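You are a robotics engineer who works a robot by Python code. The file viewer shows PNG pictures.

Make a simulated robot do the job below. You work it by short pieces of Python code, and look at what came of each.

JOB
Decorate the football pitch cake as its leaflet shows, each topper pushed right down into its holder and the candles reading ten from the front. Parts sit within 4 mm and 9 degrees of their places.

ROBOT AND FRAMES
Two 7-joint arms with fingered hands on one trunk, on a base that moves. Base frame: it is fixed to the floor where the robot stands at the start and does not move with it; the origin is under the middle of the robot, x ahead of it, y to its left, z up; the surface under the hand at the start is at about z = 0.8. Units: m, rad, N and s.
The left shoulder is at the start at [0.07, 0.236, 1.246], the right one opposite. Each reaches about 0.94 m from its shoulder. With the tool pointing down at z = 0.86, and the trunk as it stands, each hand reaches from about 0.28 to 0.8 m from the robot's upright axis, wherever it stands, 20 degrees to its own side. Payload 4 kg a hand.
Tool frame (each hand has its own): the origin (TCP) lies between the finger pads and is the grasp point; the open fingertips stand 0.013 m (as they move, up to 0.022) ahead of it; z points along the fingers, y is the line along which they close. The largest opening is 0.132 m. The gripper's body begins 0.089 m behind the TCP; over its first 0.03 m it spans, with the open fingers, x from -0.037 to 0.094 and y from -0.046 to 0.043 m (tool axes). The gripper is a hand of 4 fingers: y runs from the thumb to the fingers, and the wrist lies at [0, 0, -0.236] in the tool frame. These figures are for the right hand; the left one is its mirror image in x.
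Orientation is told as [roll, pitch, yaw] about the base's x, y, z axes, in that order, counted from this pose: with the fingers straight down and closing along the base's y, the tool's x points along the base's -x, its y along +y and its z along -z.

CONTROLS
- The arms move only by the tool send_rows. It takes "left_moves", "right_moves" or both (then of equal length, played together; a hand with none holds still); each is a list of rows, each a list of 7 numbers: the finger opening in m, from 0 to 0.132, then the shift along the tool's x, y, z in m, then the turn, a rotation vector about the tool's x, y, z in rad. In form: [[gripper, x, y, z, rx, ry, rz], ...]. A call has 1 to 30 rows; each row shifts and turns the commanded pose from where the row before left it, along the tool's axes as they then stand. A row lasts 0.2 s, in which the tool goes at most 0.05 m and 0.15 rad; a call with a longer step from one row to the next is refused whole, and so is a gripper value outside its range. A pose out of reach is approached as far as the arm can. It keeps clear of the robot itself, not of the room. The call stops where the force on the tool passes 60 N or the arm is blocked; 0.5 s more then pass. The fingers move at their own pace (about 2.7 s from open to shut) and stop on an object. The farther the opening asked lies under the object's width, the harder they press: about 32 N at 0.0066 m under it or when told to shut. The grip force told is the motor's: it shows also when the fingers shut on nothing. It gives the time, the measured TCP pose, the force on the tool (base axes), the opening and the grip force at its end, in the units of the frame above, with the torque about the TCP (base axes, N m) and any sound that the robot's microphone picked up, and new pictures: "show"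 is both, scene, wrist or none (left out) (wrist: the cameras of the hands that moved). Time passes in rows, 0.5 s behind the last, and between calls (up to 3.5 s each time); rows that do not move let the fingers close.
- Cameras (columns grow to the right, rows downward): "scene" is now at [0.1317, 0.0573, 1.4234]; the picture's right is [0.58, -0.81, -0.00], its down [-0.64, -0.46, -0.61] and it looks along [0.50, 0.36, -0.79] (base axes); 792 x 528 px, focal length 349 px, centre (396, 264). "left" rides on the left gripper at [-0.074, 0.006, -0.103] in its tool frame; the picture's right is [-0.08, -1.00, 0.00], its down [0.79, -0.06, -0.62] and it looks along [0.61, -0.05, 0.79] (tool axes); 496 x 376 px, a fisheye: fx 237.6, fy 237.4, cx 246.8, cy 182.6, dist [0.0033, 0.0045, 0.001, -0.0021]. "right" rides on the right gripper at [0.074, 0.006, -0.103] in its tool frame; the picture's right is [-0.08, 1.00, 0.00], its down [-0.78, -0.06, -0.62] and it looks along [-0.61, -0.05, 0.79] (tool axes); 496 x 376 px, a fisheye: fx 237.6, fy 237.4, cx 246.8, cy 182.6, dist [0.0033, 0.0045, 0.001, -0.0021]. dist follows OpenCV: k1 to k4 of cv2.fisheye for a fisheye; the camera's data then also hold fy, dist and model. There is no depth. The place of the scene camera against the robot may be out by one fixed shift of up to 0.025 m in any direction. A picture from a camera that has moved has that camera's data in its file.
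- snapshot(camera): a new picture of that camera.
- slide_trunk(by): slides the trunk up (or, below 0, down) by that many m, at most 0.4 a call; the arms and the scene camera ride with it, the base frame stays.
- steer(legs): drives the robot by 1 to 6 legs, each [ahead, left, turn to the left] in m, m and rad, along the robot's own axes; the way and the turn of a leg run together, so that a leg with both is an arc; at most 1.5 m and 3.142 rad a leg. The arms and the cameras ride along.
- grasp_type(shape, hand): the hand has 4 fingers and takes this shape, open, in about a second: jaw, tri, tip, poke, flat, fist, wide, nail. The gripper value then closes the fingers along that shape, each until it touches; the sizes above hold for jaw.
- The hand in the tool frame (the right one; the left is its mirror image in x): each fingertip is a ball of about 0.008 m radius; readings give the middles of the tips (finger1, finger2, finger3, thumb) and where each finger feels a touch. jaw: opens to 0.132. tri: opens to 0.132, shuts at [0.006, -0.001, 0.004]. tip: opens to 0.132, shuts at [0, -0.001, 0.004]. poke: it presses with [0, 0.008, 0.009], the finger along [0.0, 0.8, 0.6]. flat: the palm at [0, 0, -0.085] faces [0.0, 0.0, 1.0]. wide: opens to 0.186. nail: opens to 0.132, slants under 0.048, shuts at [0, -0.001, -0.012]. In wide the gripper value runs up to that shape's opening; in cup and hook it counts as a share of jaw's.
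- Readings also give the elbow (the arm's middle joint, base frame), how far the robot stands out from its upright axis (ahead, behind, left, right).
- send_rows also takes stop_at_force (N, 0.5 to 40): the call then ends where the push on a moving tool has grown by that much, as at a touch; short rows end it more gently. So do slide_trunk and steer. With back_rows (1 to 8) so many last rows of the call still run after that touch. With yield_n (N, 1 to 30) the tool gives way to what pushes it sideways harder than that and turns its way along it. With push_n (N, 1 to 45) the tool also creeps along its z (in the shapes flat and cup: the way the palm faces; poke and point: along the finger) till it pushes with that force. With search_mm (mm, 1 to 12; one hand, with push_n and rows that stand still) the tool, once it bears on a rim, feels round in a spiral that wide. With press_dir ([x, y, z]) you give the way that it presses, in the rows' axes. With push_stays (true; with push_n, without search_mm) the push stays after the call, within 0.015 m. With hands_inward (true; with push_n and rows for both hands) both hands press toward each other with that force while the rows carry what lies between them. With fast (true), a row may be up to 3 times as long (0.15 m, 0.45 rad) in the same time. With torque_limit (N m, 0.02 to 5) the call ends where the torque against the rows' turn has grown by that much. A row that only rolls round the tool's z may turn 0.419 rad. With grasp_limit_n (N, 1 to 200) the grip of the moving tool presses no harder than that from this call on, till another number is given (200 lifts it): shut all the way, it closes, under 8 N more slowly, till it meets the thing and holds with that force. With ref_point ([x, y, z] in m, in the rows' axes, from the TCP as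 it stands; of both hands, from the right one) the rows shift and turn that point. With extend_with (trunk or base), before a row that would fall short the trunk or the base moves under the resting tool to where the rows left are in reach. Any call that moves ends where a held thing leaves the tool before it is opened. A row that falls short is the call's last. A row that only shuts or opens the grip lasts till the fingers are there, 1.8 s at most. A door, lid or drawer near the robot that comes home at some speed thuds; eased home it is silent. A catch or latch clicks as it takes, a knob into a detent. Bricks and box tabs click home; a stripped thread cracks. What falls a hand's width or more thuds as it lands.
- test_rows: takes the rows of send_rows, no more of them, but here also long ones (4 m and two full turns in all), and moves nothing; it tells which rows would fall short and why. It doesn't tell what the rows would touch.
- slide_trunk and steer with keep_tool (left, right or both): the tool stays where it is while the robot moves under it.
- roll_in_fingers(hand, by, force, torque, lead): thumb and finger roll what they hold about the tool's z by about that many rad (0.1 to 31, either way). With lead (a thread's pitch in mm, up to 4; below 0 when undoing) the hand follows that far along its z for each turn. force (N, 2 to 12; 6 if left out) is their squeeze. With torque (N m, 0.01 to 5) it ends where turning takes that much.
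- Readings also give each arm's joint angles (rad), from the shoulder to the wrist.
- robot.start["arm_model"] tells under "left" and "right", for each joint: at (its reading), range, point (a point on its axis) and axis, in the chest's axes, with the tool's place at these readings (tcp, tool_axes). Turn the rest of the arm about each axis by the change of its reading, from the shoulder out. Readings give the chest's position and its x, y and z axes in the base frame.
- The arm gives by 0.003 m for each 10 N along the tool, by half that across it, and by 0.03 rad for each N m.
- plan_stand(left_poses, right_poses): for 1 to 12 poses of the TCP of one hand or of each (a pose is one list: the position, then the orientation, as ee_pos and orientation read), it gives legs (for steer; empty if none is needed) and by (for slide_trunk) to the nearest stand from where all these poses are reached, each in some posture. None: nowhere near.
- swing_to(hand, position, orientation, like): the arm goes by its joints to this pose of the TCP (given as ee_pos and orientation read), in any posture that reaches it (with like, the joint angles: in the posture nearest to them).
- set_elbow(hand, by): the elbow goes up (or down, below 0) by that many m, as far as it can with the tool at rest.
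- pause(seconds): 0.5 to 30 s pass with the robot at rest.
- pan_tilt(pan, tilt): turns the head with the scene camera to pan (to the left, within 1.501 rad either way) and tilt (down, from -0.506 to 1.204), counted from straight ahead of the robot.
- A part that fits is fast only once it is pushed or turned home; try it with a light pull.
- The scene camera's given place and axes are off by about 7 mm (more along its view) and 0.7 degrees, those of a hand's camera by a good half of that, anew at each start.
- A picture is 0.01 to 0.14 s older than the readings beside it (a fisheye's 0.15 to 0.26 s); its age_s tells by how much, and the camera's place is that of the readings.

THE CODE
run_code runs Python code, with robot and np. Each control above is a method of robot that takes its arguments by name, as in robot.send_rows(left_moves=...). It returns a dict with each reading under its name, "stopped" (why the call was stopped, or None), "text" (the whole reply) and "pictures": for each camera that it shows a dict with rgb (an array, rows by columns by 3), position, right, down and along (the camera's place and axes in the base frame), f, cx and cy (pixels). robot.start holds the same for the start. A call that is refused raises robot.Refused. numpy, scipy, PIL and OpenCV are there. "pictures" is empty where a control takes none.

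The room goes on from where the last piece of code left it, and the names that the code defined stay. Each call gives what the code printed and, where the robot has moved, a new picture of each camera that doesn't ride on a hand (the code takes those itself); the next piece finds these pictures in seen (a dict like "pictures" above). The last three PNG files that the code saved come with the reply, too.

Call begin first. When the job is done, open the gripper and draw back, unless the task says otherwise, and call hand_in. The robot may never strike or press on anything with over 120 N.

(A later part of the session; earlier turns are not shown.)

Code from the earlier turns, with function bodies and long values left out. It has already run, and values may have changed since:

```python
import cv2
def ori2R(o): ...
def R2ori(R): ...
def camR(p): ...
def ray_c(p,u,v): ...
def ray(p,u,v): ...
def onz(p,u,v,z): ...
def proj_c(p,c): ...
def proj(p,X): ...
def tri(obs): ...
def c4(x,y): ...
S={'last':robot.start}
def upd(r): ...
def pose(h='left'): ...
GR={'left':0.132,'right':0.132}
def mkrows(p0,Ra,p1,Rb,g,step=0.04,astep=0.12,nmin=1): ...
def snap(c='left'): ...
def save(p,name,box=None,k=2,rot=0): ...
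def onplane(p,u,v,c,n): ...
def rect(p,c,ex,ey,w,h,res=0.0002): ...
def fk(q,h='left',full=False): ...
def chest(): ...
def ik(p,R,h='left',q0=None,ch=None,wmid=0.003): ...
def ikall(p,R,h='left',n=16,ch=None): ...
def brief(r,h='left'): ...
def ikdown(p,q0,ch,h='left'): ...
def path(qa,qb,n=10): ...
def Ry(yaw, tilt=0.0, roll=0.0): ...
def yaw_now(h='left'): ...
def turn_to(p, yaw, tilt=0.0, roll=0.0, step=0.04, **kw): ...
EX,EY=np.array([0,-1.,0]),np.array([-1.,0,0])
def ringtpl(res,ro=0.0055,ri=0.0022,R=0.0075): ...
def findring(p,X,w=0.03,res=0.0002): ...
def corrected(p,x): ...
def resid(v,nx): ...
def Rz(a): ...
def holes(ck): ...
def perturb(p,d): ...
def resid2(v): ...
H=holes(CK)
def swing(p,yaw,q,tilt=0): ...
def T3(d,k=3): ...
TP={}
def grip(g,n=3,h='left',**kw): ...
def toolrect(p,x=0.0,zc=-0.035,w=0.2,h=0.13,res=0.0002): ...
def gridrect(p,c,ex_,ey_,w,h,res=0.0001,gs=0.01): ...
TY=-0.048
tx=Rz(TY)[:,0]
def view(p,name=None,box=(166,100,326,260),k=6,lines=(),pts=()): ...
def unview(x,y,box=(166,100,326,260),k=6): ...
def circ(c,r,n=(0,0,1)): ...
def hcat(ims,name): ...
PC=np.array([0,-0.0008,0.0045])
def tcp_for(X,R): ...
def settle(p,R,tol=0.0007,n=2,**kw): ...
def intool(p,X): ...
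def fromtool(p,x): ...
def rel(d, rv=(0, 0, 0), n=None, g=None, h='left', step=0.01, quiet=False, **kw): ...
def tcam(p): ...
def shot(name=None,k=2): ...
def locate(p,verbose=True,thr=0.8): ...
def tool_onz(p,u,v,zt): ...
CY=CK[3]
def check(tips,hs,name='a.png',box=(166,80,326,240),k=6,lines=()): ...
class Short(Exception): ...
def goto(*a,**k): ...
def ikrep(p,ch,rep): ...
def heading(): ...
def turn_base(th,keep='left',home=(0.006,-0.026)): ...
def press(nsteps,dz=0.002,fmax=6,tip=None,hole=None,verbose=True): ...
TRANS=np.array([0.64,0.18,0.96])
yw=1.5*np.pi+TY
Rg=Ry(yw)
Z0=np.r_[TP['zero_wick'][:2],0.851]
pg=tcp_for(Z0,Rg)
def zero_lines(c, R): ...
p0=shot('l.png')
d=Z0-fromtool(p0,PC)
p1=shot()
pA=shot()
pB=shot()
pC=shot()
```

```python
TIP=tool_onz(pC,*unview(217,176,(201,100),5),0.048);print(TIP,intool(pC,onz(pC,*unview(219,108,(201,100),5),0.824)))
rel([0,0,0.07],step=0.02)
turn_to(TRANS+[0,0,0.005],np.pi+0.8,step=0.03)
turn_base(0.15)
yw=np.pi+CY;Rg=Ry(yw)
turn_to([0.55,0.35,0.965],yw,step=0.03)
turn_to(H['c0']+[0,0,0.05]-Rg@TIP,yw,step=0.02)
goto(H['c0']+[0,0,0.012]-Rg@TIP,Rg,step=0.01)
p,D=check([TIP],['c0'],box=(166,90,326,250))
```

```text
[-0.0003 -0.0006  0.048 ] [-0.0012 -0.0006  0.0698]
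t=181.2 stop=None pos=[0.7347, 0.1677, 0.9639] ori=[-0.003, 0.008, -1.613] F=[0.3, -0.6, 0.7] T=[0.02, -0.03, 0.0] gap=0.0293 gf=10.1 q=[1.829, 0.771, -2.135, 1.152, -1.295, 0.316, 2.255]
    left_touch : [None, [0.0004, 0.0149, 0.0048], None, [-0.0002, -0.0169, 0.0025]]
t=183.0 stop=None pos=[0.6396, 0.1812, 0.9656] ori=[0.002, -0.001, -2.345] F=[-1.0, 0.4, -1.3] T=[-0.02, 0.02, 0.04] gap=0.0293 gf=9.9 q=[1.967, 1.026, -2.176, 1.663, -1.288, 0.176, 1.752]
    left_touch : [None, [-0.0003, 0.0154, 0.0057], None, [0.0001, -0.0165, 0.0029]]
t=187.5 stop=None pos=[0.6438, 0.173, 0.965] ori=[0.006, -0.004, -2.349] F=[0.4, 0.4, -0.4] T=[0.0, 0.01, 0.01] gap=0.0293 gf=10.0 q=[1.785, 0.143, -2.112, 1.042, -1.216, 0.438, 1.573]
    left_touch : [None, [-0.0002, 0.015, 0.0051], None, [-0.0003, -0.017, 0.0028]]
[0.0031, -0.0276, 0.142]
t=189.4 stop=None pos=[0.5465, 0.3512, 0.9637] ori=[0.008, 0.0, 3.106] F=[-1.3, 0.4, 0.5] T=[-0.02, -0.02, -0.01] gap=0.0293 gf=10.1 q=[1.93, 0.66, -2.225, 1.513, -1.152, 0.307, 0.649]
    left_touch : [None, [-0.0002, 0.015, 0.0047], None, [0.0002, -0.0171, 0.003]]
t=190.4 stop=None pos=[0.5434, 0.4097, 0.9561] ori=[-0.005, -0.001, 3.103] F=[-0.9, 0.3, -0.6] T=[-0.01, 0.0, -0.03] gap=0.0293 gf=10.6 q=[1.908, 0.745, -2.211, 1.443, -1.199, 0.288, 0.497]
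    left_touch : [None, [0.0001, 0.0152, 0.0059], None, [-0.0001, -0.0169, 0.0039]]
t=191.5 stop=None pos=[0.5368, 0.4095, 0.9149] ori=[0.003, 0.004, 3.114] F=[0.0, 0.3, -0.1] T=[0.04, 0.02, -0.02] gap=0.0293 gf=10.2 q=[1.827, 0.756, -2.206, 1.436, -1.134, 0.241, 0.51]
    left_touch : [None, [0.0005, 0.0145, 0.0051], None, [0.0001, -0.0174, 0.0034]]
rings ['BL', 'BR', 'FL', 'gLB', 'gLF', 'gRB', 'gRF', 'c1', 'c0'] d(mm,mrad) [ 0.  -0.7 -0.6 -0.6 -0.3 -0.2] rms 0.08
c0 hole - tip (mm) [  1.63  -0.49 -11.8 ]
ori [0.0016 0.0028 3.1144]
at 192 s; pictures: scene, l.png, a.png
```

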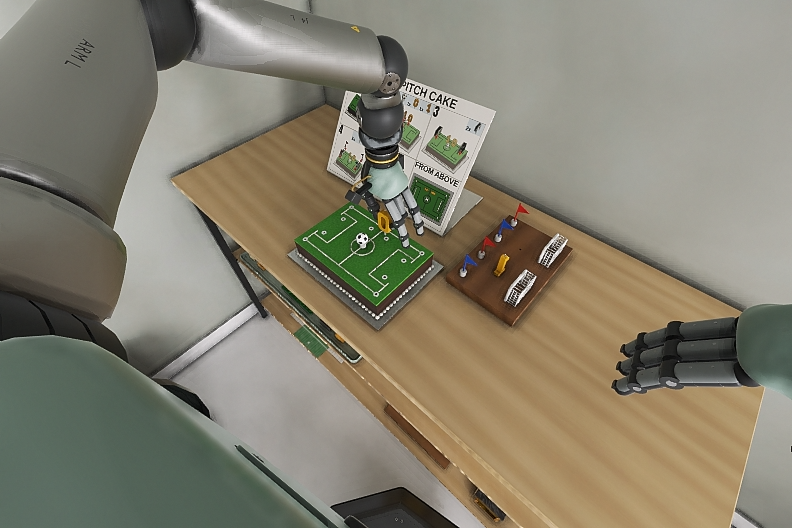

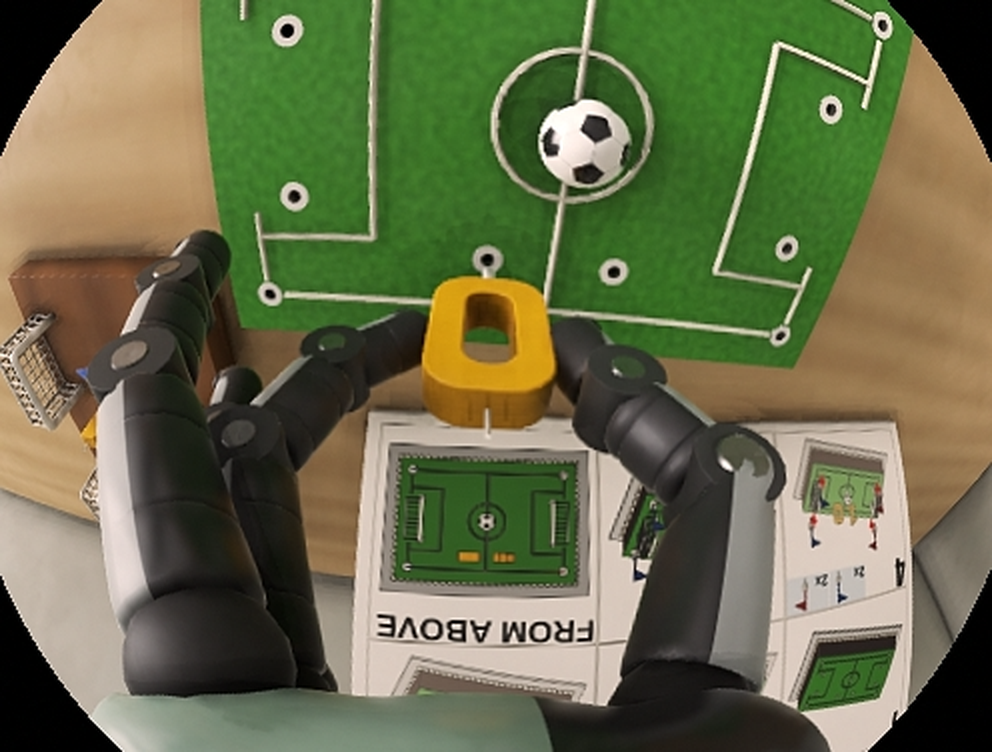

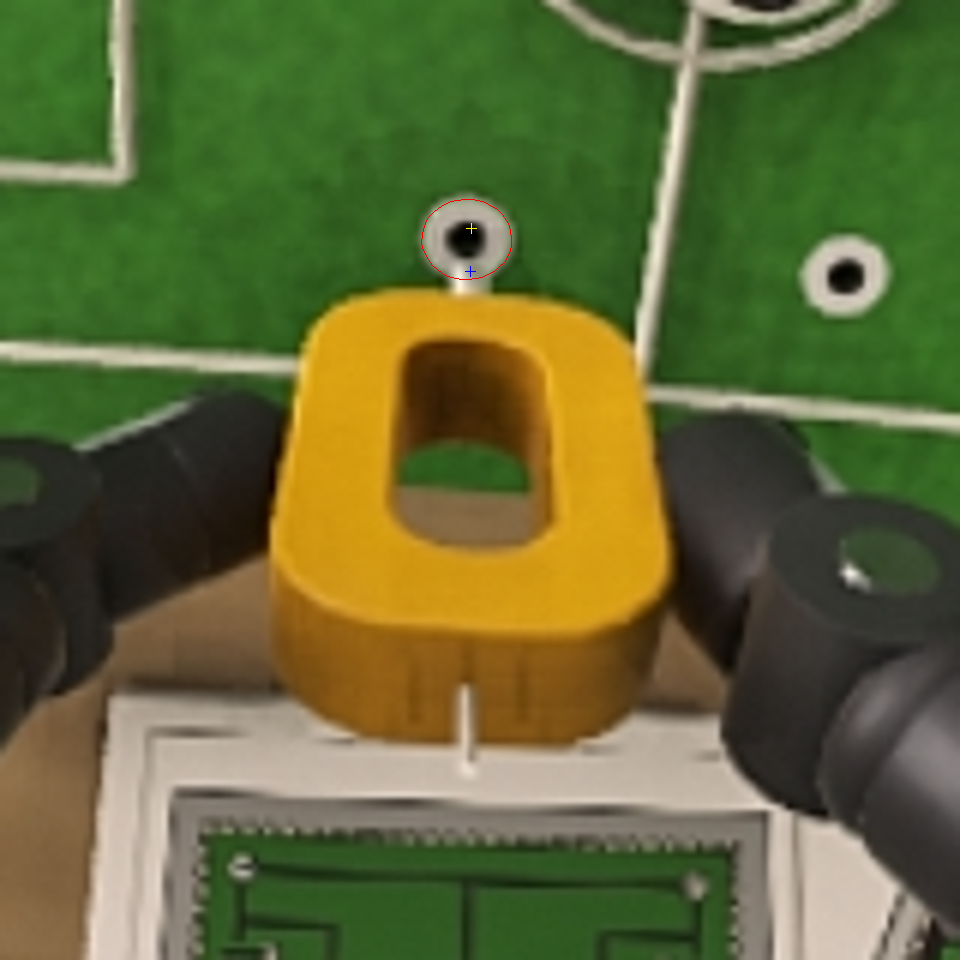

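```python
def servo(tips,hs,hgt=0.003,tol=0.0005,nmax=5,yaw=None):
    for i in range(nmax):
        p=locate(shot(),False);T=np.array([fromtool(p,t) for t in tips]);Hh=np.array([H[h_] for h_ in hs])
        d=(Hh-T).mean(0);d[2]+=hgt;a=0
        if len(tips)==2:
            u,v=T[1]-T[0],Hh[1]-Hh[0];a=np.arctan2(u[0]*v[1]-u[1]*v[0],u[:2]@v[:2])
        elif yaw is not None:
            a=(yaw-R2ori(p['tR'])[2]+np.pi)%(2*np.pi)-np.pi
        print('servo',(d*1000).round(2),round(a,4))
        if np.hypot(*d[:2])<tol and abs(d[2])<0.0012 and abs(a)<0.008: break
        c_=T.mean(0)-p['tp'];d=d-(Rz(a)@c_-c_)
        r=rel(d,rv=(0,0,a),step=0.003,quiet=True,stop_at_force=3)
        if r['stopped']: brief(r);break
    return p
p=servo([TIP],['c0'],yaw=yw)
r=rel([0,0,-0.009],step=0.0015,stop_at_force=3)
p,D=check([TIP],['c0'],box=(166,90,326,250));print(S['last']['left_mean force'])
```

```text
servo [ 1.55 -0.55 -8.86] -0.0066
servo [-0.98 -0.17  0.08] 0.0023
servo [ 0.07 -0.53  0.1 ] 0.002
servo [ 0.07 -0.43  0.17] 0.0021
t=198.2 stop=None pos=[0.5392, 0.4094, 0.8995] ori=[0.002, 0.002, 3.107] F=[-0.2, -0.1, -0.5] T=[0.04, -0.01, -0.02] gap=0.0279 gf=9.7 q=[1.789, 0.742, -2.208, 1.41, -1.108, 0.232, 0.497]
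    left_touch : [None, [-0.0005, 0.0161, 0.0047], None, [0.0004, -0.0156, 0.0022]]
rings ['BL', 'BR', 'gLB', 'gLF', 'gRB', 'gRF', 'c1'] d(mm,mrad) [-0.5  0.1 -0.4  0.2  1.1 -0.7] rms 0.08
c0 hole - tip (mm) [ 0.05 -0.05  5.86]
ori [0.0016 0.0007 3.1058]
[-0.44, -0.12, -0.04]
at 199 s; pictures: scene, l.png, a.png
```

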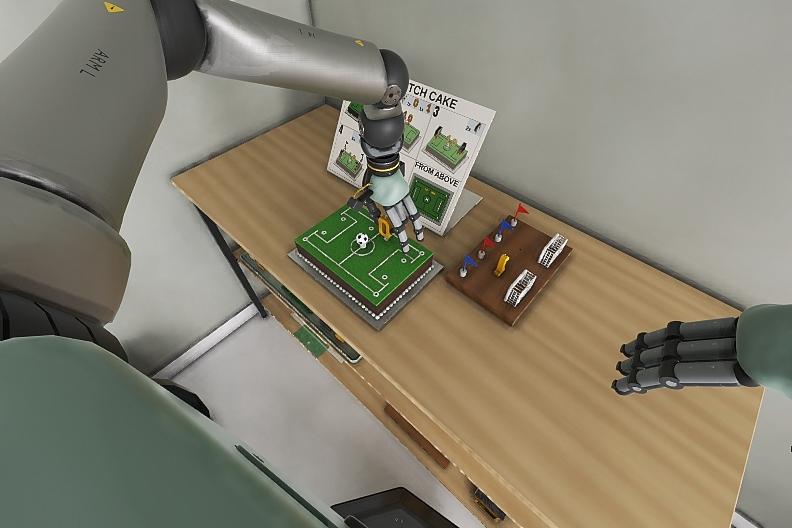

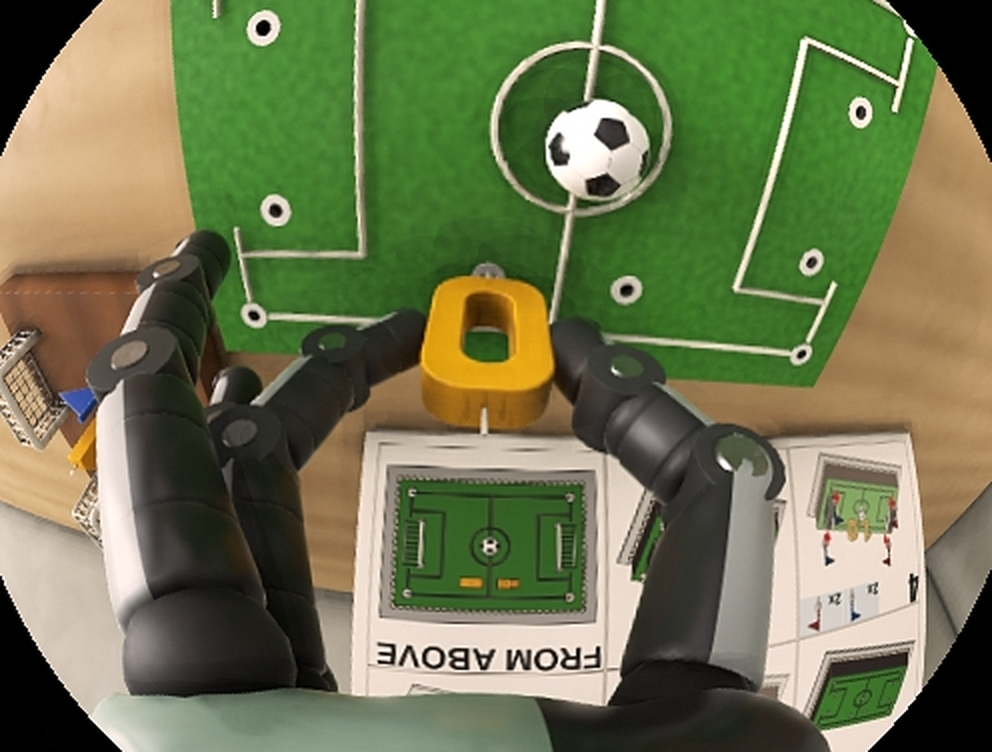

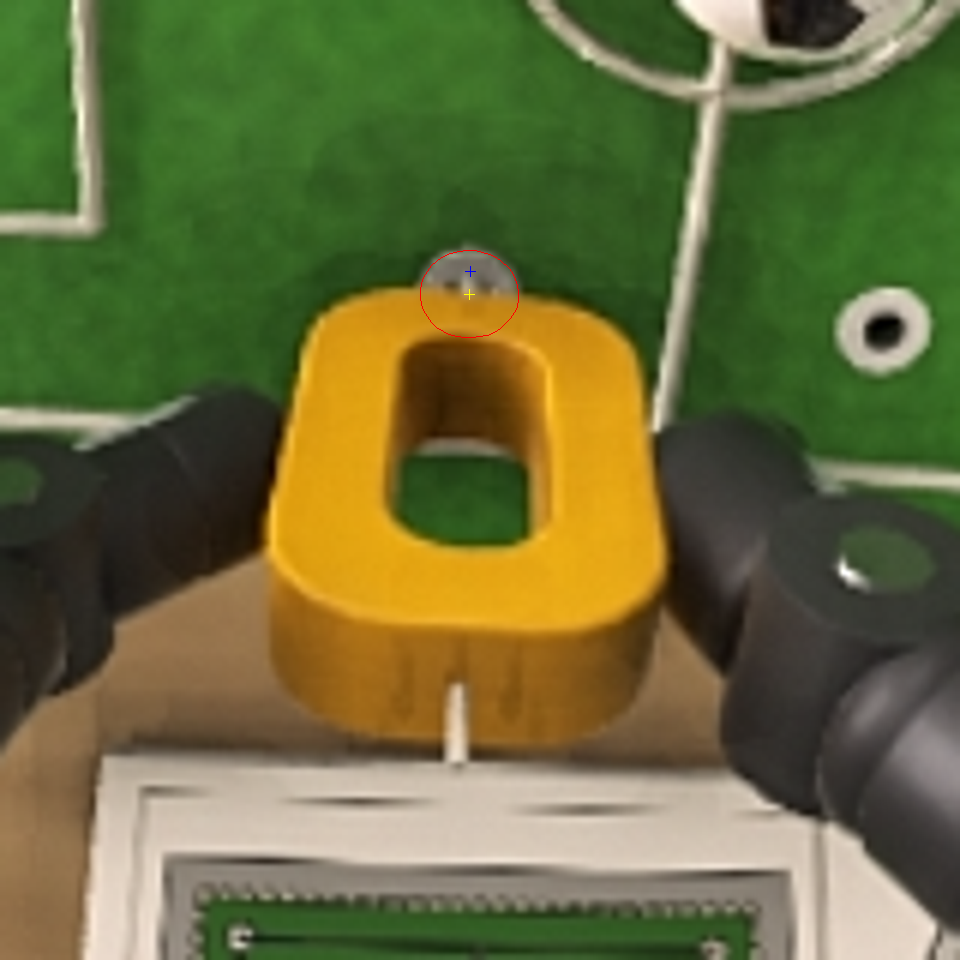

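```python
def seat(tip,hole,fmax=5.5,free=0.008):
    r=rel([0,0,-free],step=0.0015,stop_at_force=3,quiet=True);print('stop',r['stopped'])
    return press(9,dz=0.0014,fmax=fmax,tip=tip,hole=hole)
p=seat(TIP,'c0')
view(p,'a.png',box=(166,90,326,250),lines=zero_lines(H['c0']-[0,0,0.001],Rz(CY-np.pi/2)))
```

```text
stop None
0 z 0.8896 F [-0.02 -0.09  0.04] hole-tip [-0.5  0.8 14.9] stop None {} [[0.0004, 0.0164, 0.0052], [-0.0004, -0.0162, 0.0025]]
1 z 0.8861 F [-0.11  0.14 -0.43] hole-tip [-0.3  0.1 16.9] stop None {} [[0.0007, 0.0161, 0.0049], [-0.0001, -0.0161, 0.0027]]
2 z 0.8865 F [ 0.11 -0.06  0.44] hole-tip [ 0.1  0.9 17.6] stop None {} [[-0.0004, 0.015, 0.0043], [0.0004, -0.0173, 0.0028]]
3 z 0.886 F [-0.03  0.28  2.01] hole-tip [-0.1  0.9 17.8] stop None {} [[0.0002, 0.0146, 0.0046], [-0.0002, -0.0173, 0.003]]
4 z 0.8856 F [-0.32  0.13  3.66] hole-tip [-0.4  0.9 18.1] stop None {} [[0.0001, 0.0149, 0.0051], [-0.0001, -0.0173, 0.0031]]
5 z 0.8853 F [-0.51 -0.02  5.95] hole-tip [-0.5  0.7 18.4] stop None {} [[0.0002, 0.0146, 0.0042], [-0.0006, -0.0161, 0.0035]]
at 208 s; pictures: scene, a.png
```

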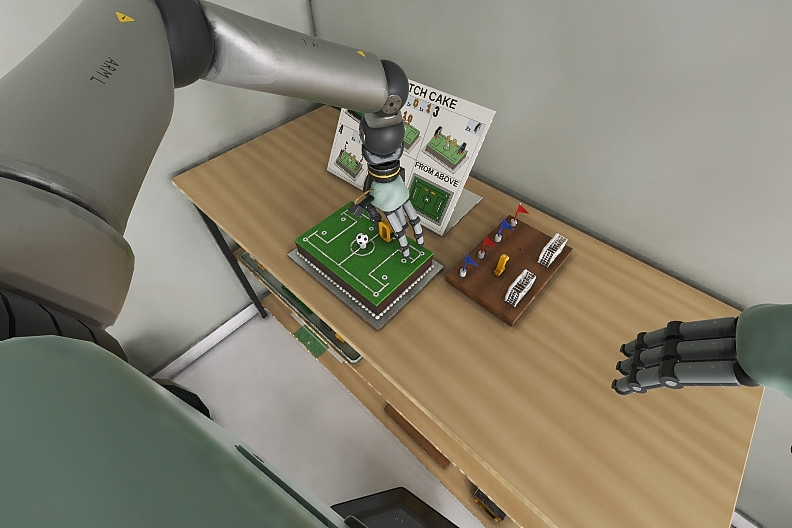

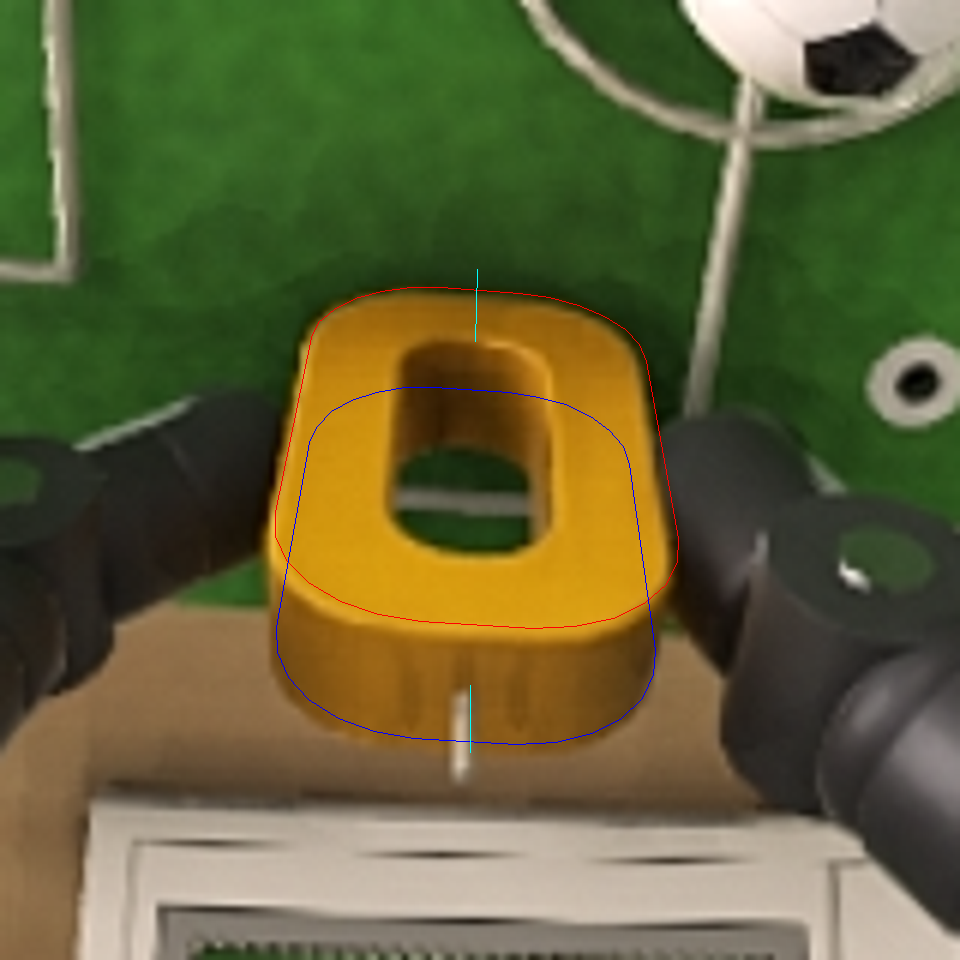

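```python
def release(g,up=0.07,unload=0.0035):
    rel([0,0,unload],n=2,quiet=True);upd(robot.pause(seconds=0.5));print('F before opening',S['last']['left_mean force'])
    grip(g,n=4);a=locate(shot(),False)
    rel([0,0,up],step=0.008,stop_at_force=3);b=locate(shot(),False);return a,b
a,b=release(0.046)
hcat([view(q,box=(186,50,306,240),k=5,lines=zero_lines(H['c0']-[0,0,0.001],Rz(CY-np.pi/2))) for q in(a,b)],'a.png')
GR['left']=0.024
yw=0+TY;Rg=Ry(yw,0.14)
turn_to([0.58,0.26,0.97],1.5,step=0.03)
O1=np.r_[TP['one_wick'][:2],0.858]-0.0008*tx
pg=tcp_for(O1,Rg)
turn_to(pg+[0,0,0.09],yw,0.14,step=0.03)
goto(pg+[0,0,0.05],Rg,step=0.015)
ONE=[(-13,0),(13,0),(13,9),(4.75,9),(4.75,39),(13,33),(17.5,40.5),(4.75,51),(4.75,52),(-4.75,52),(-4.75,9),(-13,9),(-13,0)]
def one_lines(c,R):
    L=[([c+R@np.array([x*.001,y,z*.001]) for x,z in ONE],'red' if y<0 else 'blue') for y in(-0.006,0.006)]
    L.append(([c+R@np.array([0,0,z]) for z in(0.052,0.059)],'cyan'));L.append(([c+R@np.array([0,0,z]) for z in(0,-0.017)],'cyan'));return L
p0=shot('l.png');view(p0,'b.png',box=(166,70,326,230),lines=one_lines(np.r_[TP['one_wick'][:2],0.824],Rz(TY)))
```

```text
F before opening [-0.61, -0.22, 1.85]
gap 0.0456 gf 0.1 F [0.2, -0.5, -0.4] T [0.0, 0.0, 0.0] tips [[-0.0234, 0.1026, -0.012], [0.0005, 0.031, 0.0053], [0.023, 0.1028, -0.0116], [-0.0002, -0.0311, 0.0037]] {} None
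t=215.4 stop=None pos=[0.5389, 0.4086, 0.9569] ori=[0.002, 0.003, 3.107] F=[-0.6, -0.6, 0.2] T=[0.0, -0.02, -0.02] gap=0.0453 gf=0.0 q=[1.887, 0.768, -2.164, 1.449, -1.225, 0.267, 0.487]
t=220.4 stop=None pos=[0.5806, 0.2591, 0.9699] ori=[0.001, -0.007, 1.496] F=[0.8, 0.9, 0.2] T=[-0.01, 0.0, -0.02] gap=0.0246 gf=0.0 q=[1.906, 0.443, -2.176, 1.443, -1.155, 0.351, -0.803]
t=224.3 stop=None pos=[0.6446, 0.174, 0.9538] ori=[-0.002, -0.142, -0.048] F=[-0.2, -0.2, 0.3] T=[-0.01, 0.03, 0.01] gap=0.0246 gf=0.1 q=[1.859, 0.23, -2.203, 1.306, -0.995, 0.3, -2.208]
t=225.5 stop=None pos=[0.6439, 0.1741, 0.9119] ori=[-0.003, -0.139, -0.044] F=[-0.2, 0.4, 0.1] T=[-0.01, 0.0, 0.0] gap=0.0246 gf=0.1 q=[1.785, 0.218, -2.222, 1.274, -0.948, 0.257, -2.21]
at 226 s; pictures: scene, a.png, l.png, b.png
```

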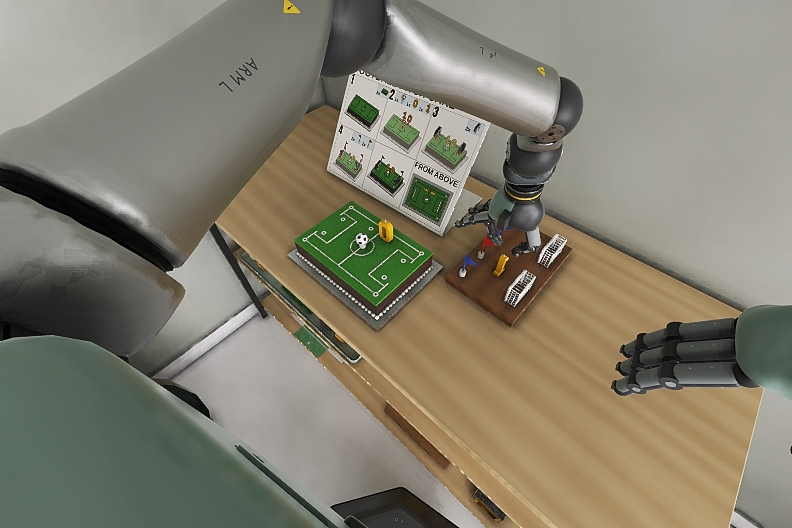

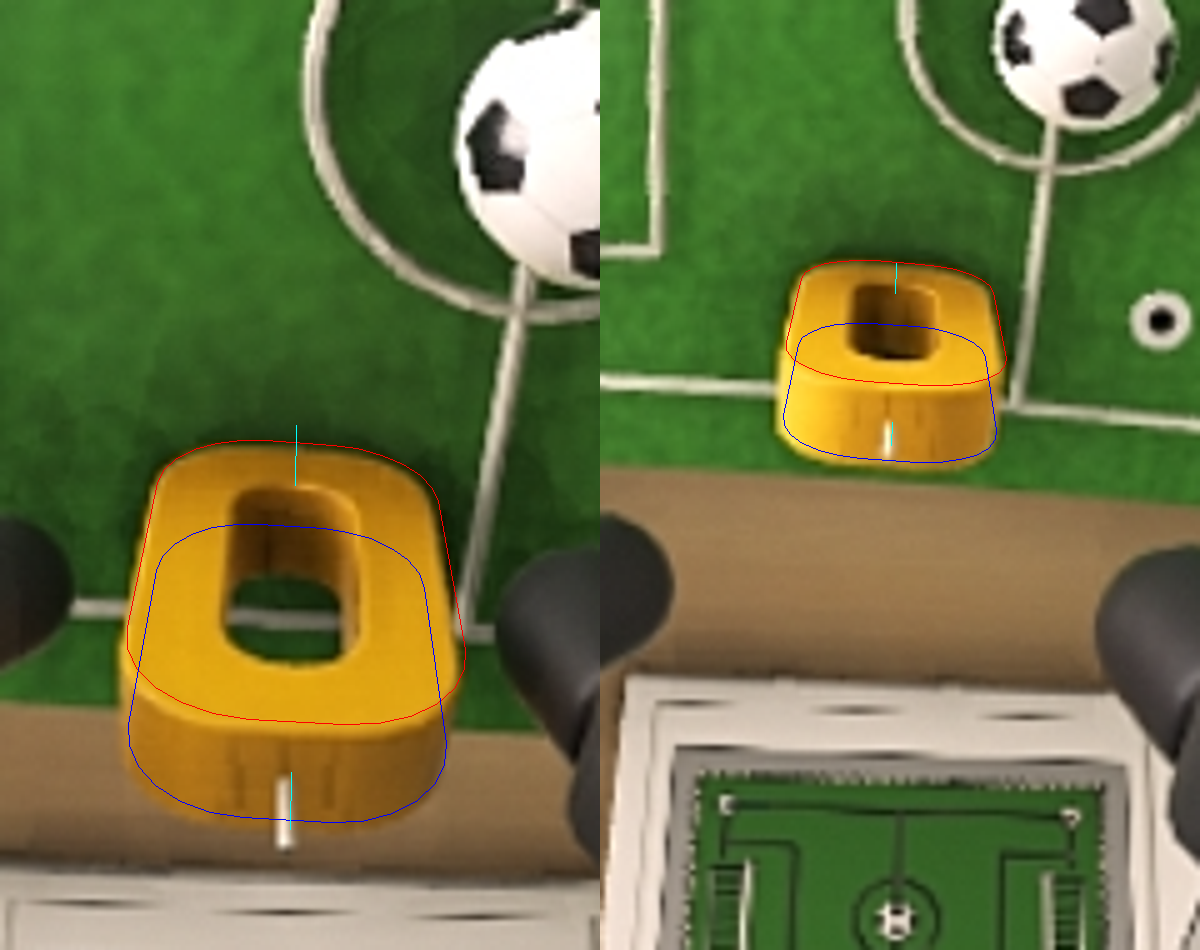

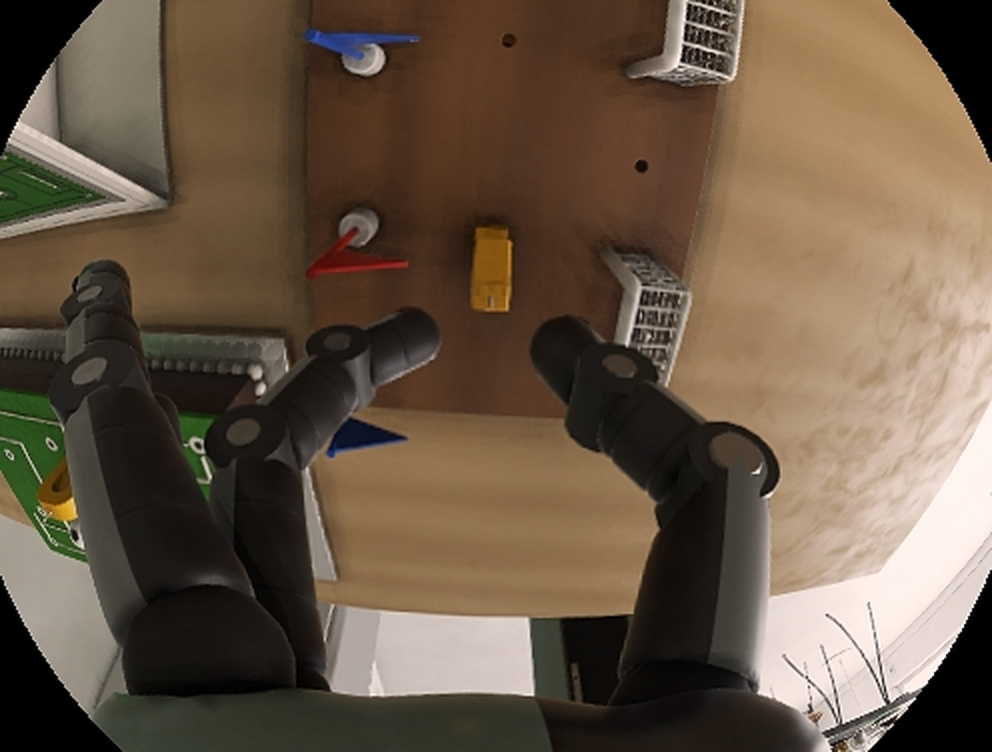

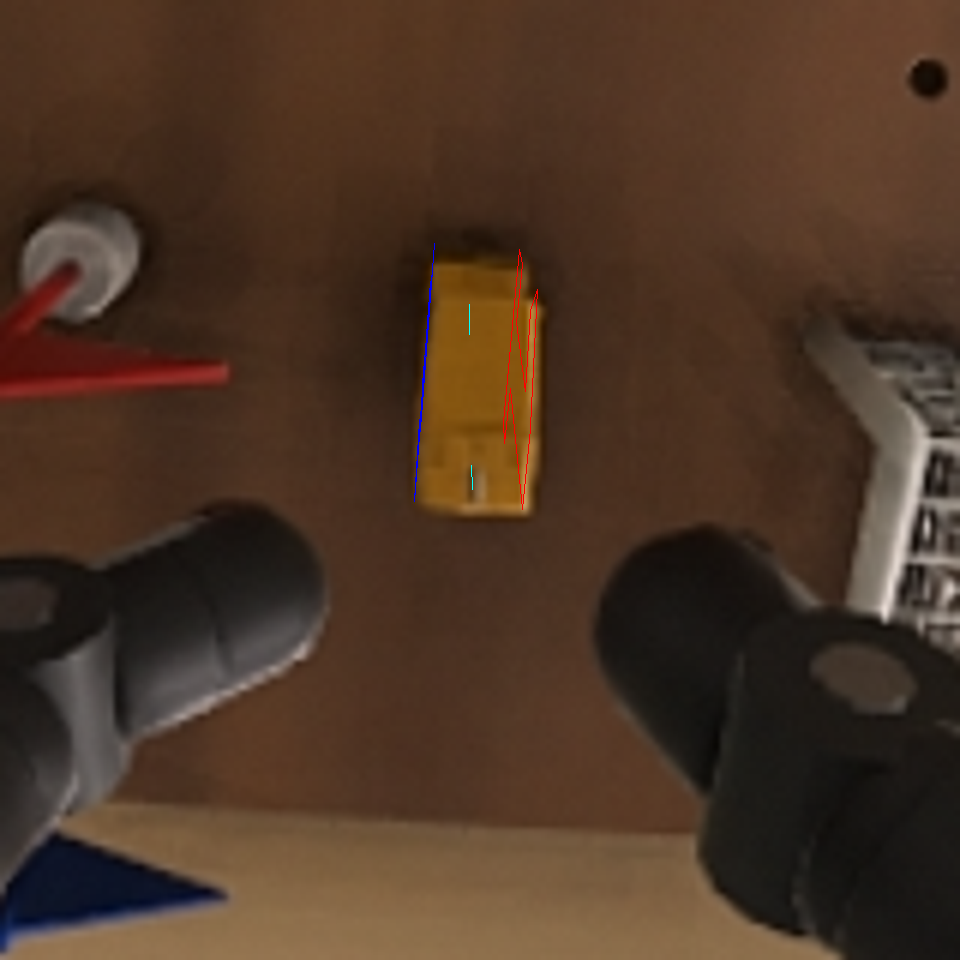

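```python
o1=np.r_[TP['one_wick'][:2],0.824]+[-0.0007,-0.0009,0]
O1=o1+[0,0,0.034]-0.0005*tx
d=O1-fromtool(p0,PC);print(d)
rel([d[0],d[1],-0.01]);r=rel([0,0,d[2]+0.01],step=0.004,stop_at_force=2)
p1=shot('l.png');view(p1,'a.png',box=(166,90,326,250),lines=one_lines(o1,Rz(TY)),pts=[(fromtool(p1,PC),'black'),(O1,'green')]);print(intool(p1,O1)-PC)
```

```text
[ 0.0002 -0.0014 -0.0502]
t=227.3 stop=None pos=[0.6439, 0.1724, 0.9021] ori=[-0.003, -0.143, -0.041] F=[-0.2, 0.1, 0.4] T=[-0.03, -0.01, 0.02] gap=0.0246 gf=0.0 q=[1.768, 0.215, -2.225, 1.265, -0.935, 0.246, -2.21]
t=229.9 stop=None pos=[0.6426, 0.1725, 0.8628] ori=[-0.003, -0.141, -0.041] F=[0.3, 0.2, -0.6] T=[0.0, -0.02, 0.0] gap=0.0246 gf=0.0 q=[1.681, 0.201, -2.217, 1.203, -0.915, 0.202, -2.243]
[-0.0002 -0.0006 -0.0009]
at 231 s; pictures: scene, l.png, a.png
```

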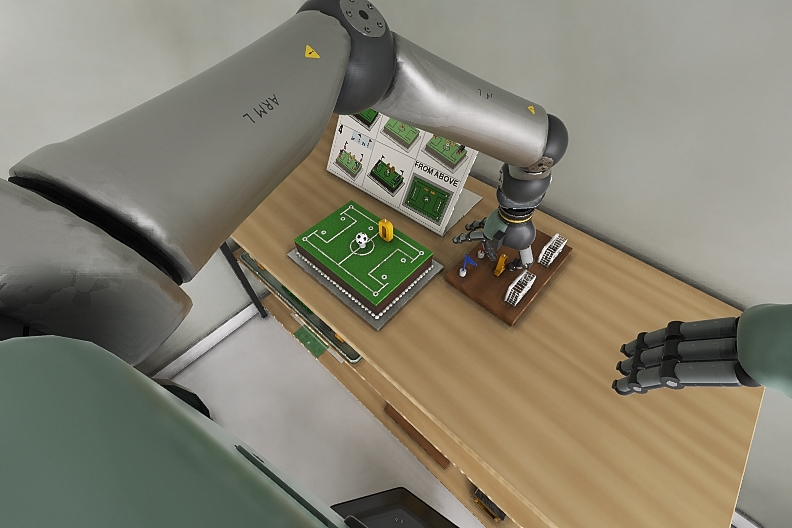

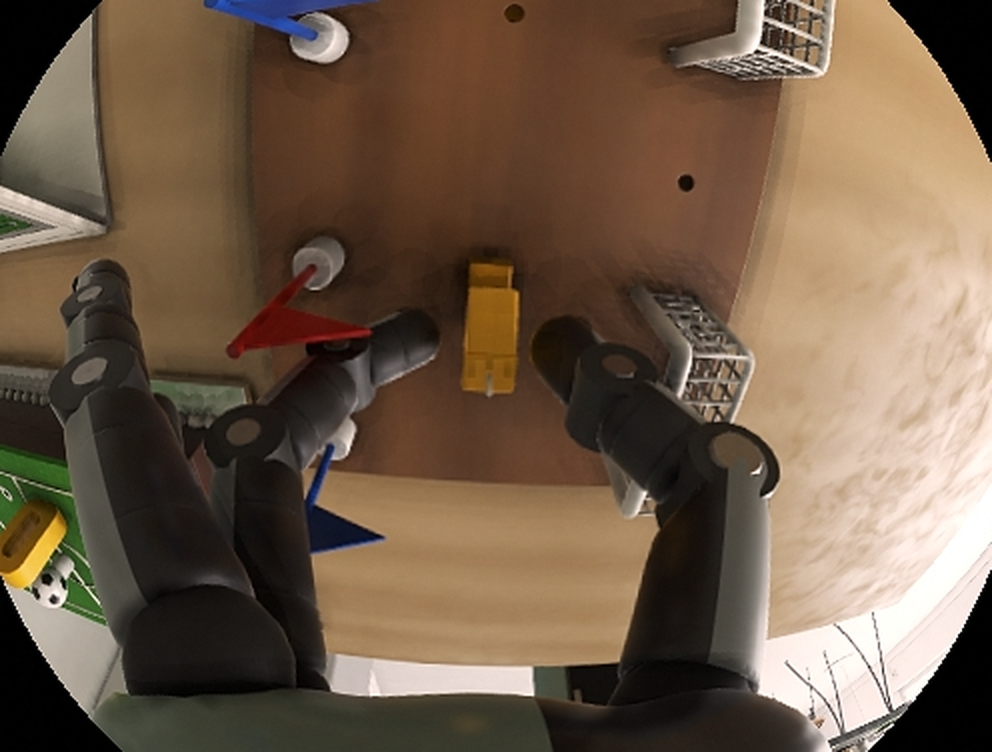

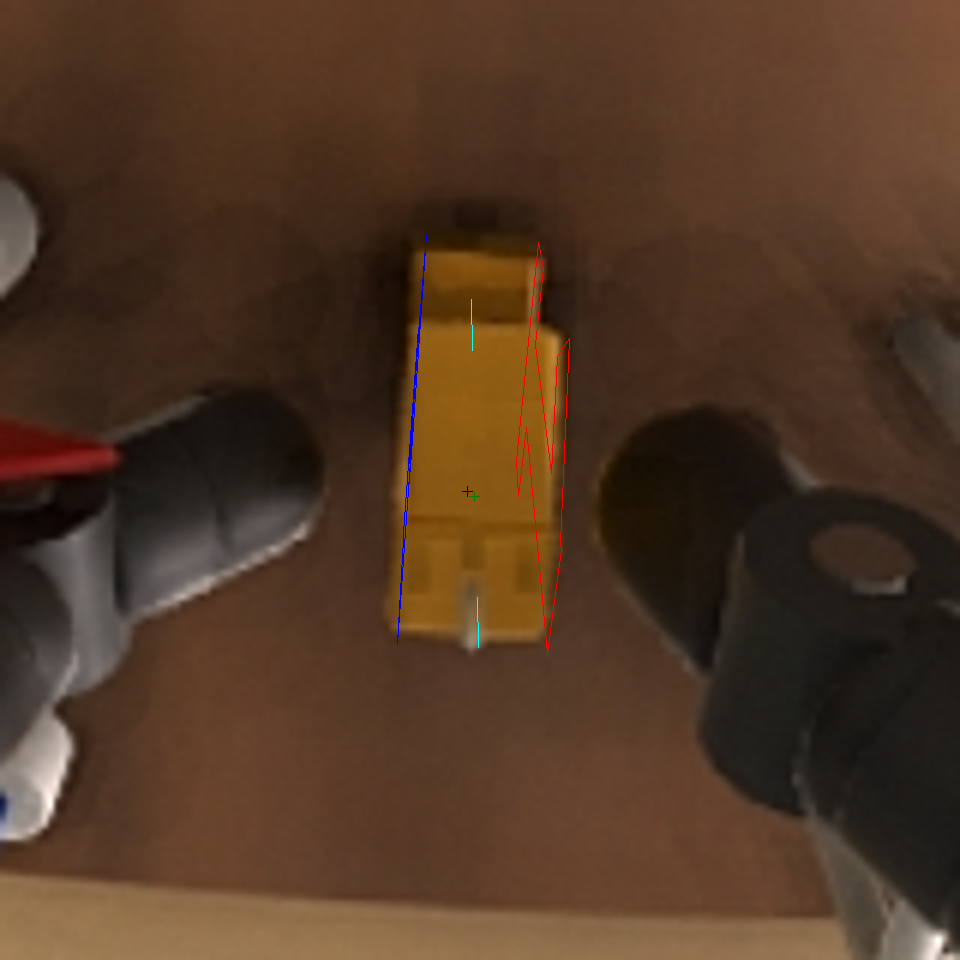

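```python
rel([0,-0.0005,0],quiet=True)
r=grip(0.004,n=4,grasp_limit_n=10)
pA=shot()
r=rel([0,0,0.02],step=0.003,stop_at_force=4);pB=shot()
r=rel([0,0,0.035],step=0.005,stop_at_force=4);pC=shot('l.png')
hcat([view(tcam(q),box=(211,80,281,210),k=7,pts=[(PC,'blue')]) for q in(pA,pB,pC)],'a.png')
```

```text
gap 0.0107 gf 9.9 F [0.2, -0.7, -0.4] T [-0.02, -0.01, 0.04] tips [[-0.0234, 0.0883, -0.0011], [-0.0001, 0.0101, 0.0049], [0.0232, 0.0822, 0.0011], [-0.0005, -0.015, 0.0033]] {'left_touch': [None, [-0.0002, 0.005, 0.0051], None, [0.0001, -0.008, 0.0025]]} None
t=235.6 stop=None pos=[0.6429, 0.171, 0.8818] ori=[-0.004, -0.142, -0.041] F=[-0.1, -0.1, 0.9] T=[-0.02, 0.01, -0.01] gap=0.0107 gf=10.1 q=[1.717, 0.211, -2.203, 1.234, -0.941, 0.213, -2.234]
    left_touch : [None, [0.0003, 0.0047, 0.0037], None, [0.0001, -0.0072, 0.0033]]
t=238.2 stop=None pos=[0.6443, 0.1726, 0.9168] ori=[-0.006, -0.144, -0.043] F=[0.2, -0.9, 0.1] T=[-0.02, 0.0, 0.0] gap=0.0098 gf=10.1 q=[1.778, 0.229, -2.182, 1.272, -0.983, 0.241, -2.227]
    left_touch : [None, [0.0005, 0.0065, 0.0047], None, [-0.0004, -0.007, 0.0032]]
at 239 s; pictures: scene, l.png, a.png
```

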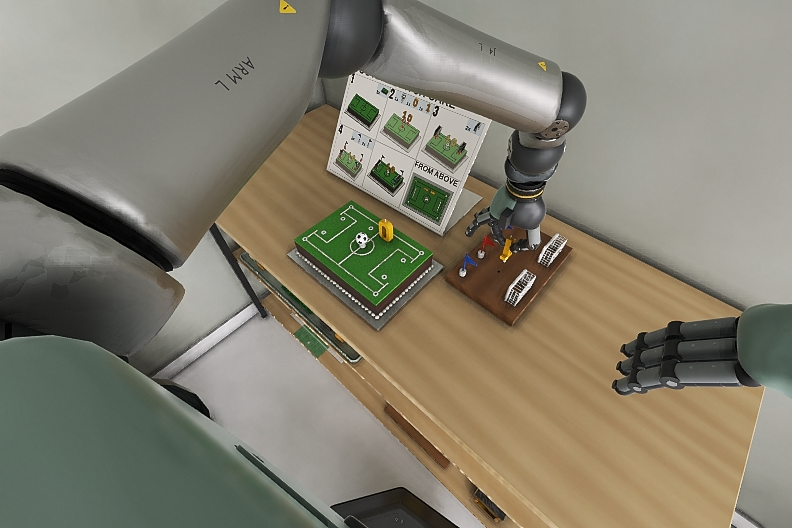

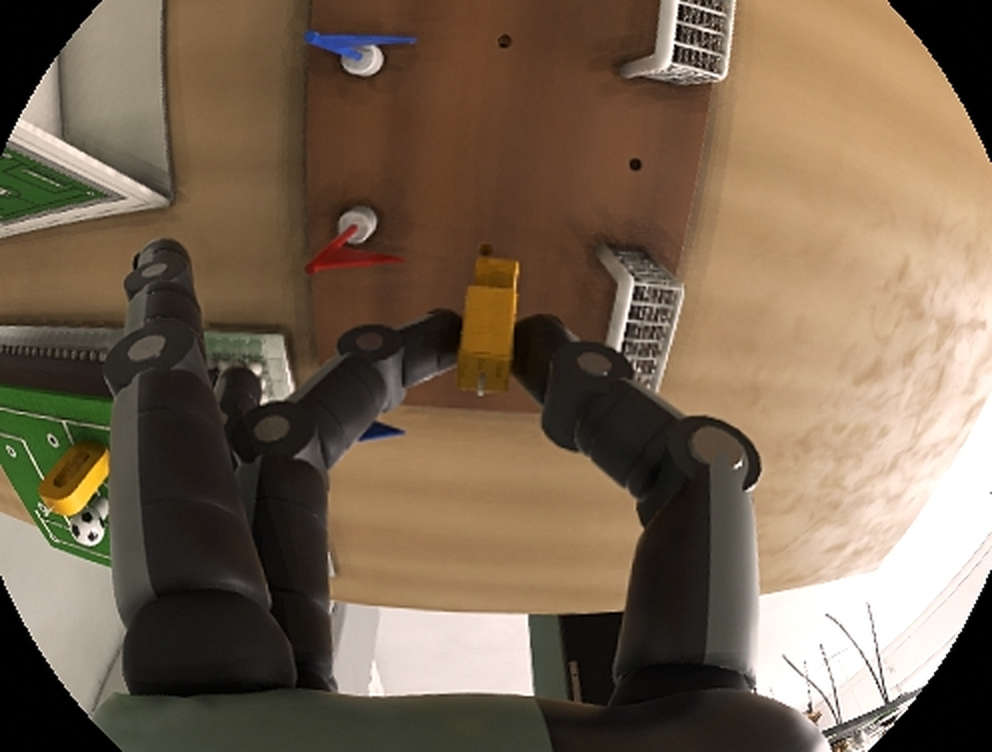

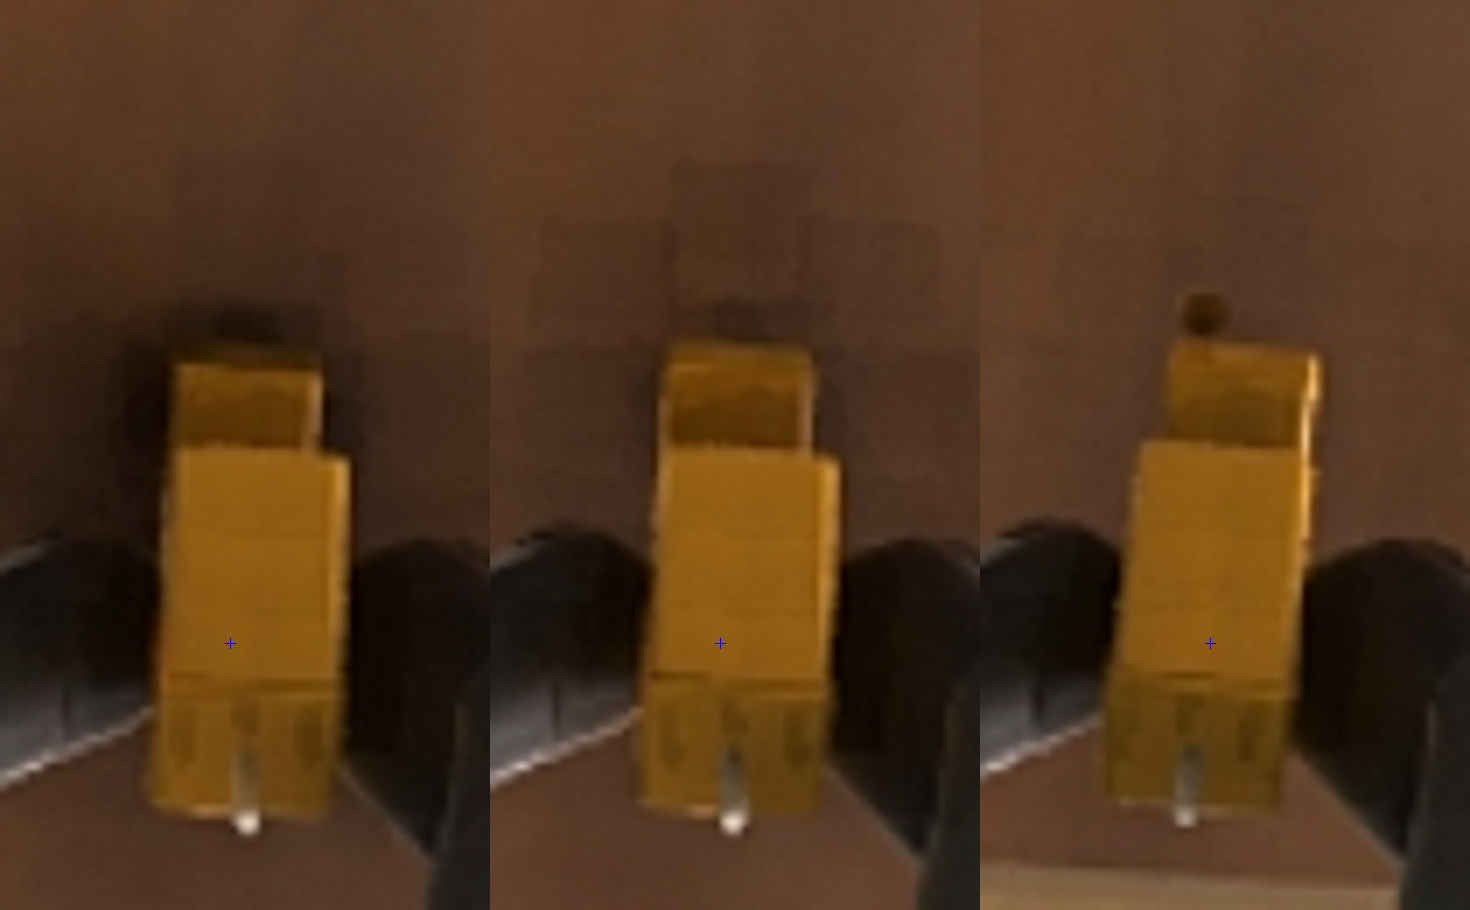

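```python
def darkspot(p,X,w=0.014,res=0.0002):
    im=rect(p,np.array(X),EX,EY,w+1e-9,w+1e-9,res).astype(np.float32)[...,0]
    n=int(0.004/res);y,x=np.mgrid[-n:n+1,-n:n+1]*res;t=cv2.GaussianBlur((np.hypot(x,y)>0.0026).astype(np.float32),(0,0),2)
    m=cv2.matchTemplate(im,t,cv2.TM_CCOEFF_NORMED);j,i=np.unravel_index(m.argmax(),m.shape)
    return X+((i+n)-w/res/2)*res*EX+((j+n)-w/res/2)*res*EY,round(float(m.max()),2)
hb=np.array([0.6878,0.112,0.824]);h0=np.array([0.735,0.1688,0.824]);h1=np.r_[o1[:2],0.824]
for q in(p0,p1,pA,pB,pC): print([darkspot(q,X) for X in(hb,h0,h1)])
pD=shot()
b7=(211,80,281,210)
hcat([view(tcam(q),box=(221,120,271,205),k=12) for q in(pA,pD)],'a.png');print(S['last']['left_fingertips'],S['last']['left_touch'])
```

```text
[(array([0.6868, 0.1104, 0.824 ]), 0.97), (array([0.7344, 0.1682, 0.824 ]), 0.91), (array([0.6457, 0.1714, 0.824 ]), 0.41)]
[(array([0.6874, 0.1106, 0.824 ]), 0.97), (array([0.735, 0.168, 0.824]), 0.92), (array([0.6417, 0.1694, 0.824 ]), 0.56)]
[(array([0.6874, 0.1106, 0.824 ]), 0.97), (array([0.7348, 0.168 , 0.824 ]), 0.9), (array([0.6417, 0.1694, 0.824 ]), 0.32)]
[(array([0.6864, 0.1114, 0.824 ]), 0.97), (array([0.7342, 0.169 , 0.824 ]), 0.91), (array([0.6419, 0.1744, 0.824 ]), 0.56)]
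[(array([0.6862, 0.1102, 0.824 ]), 0.98), (array([0.734 , 0.1682, 0.824 ]), 0.91), (array([0.6437, 0.1724, 0.824 ]), 0.87)]
[[-0.0234, 0.0883, -0.0011], [0.0005, 0.0115, 0.0049], [0.0227, 0.0778, 0.0042], [0.0, -0.0137, 0.0036]] [None, [-0.0001, 0.0062, 0.0051], None, [-0.0003, -0.007, 0.0022]]
at 239 s; pictures: scene, a.png
```

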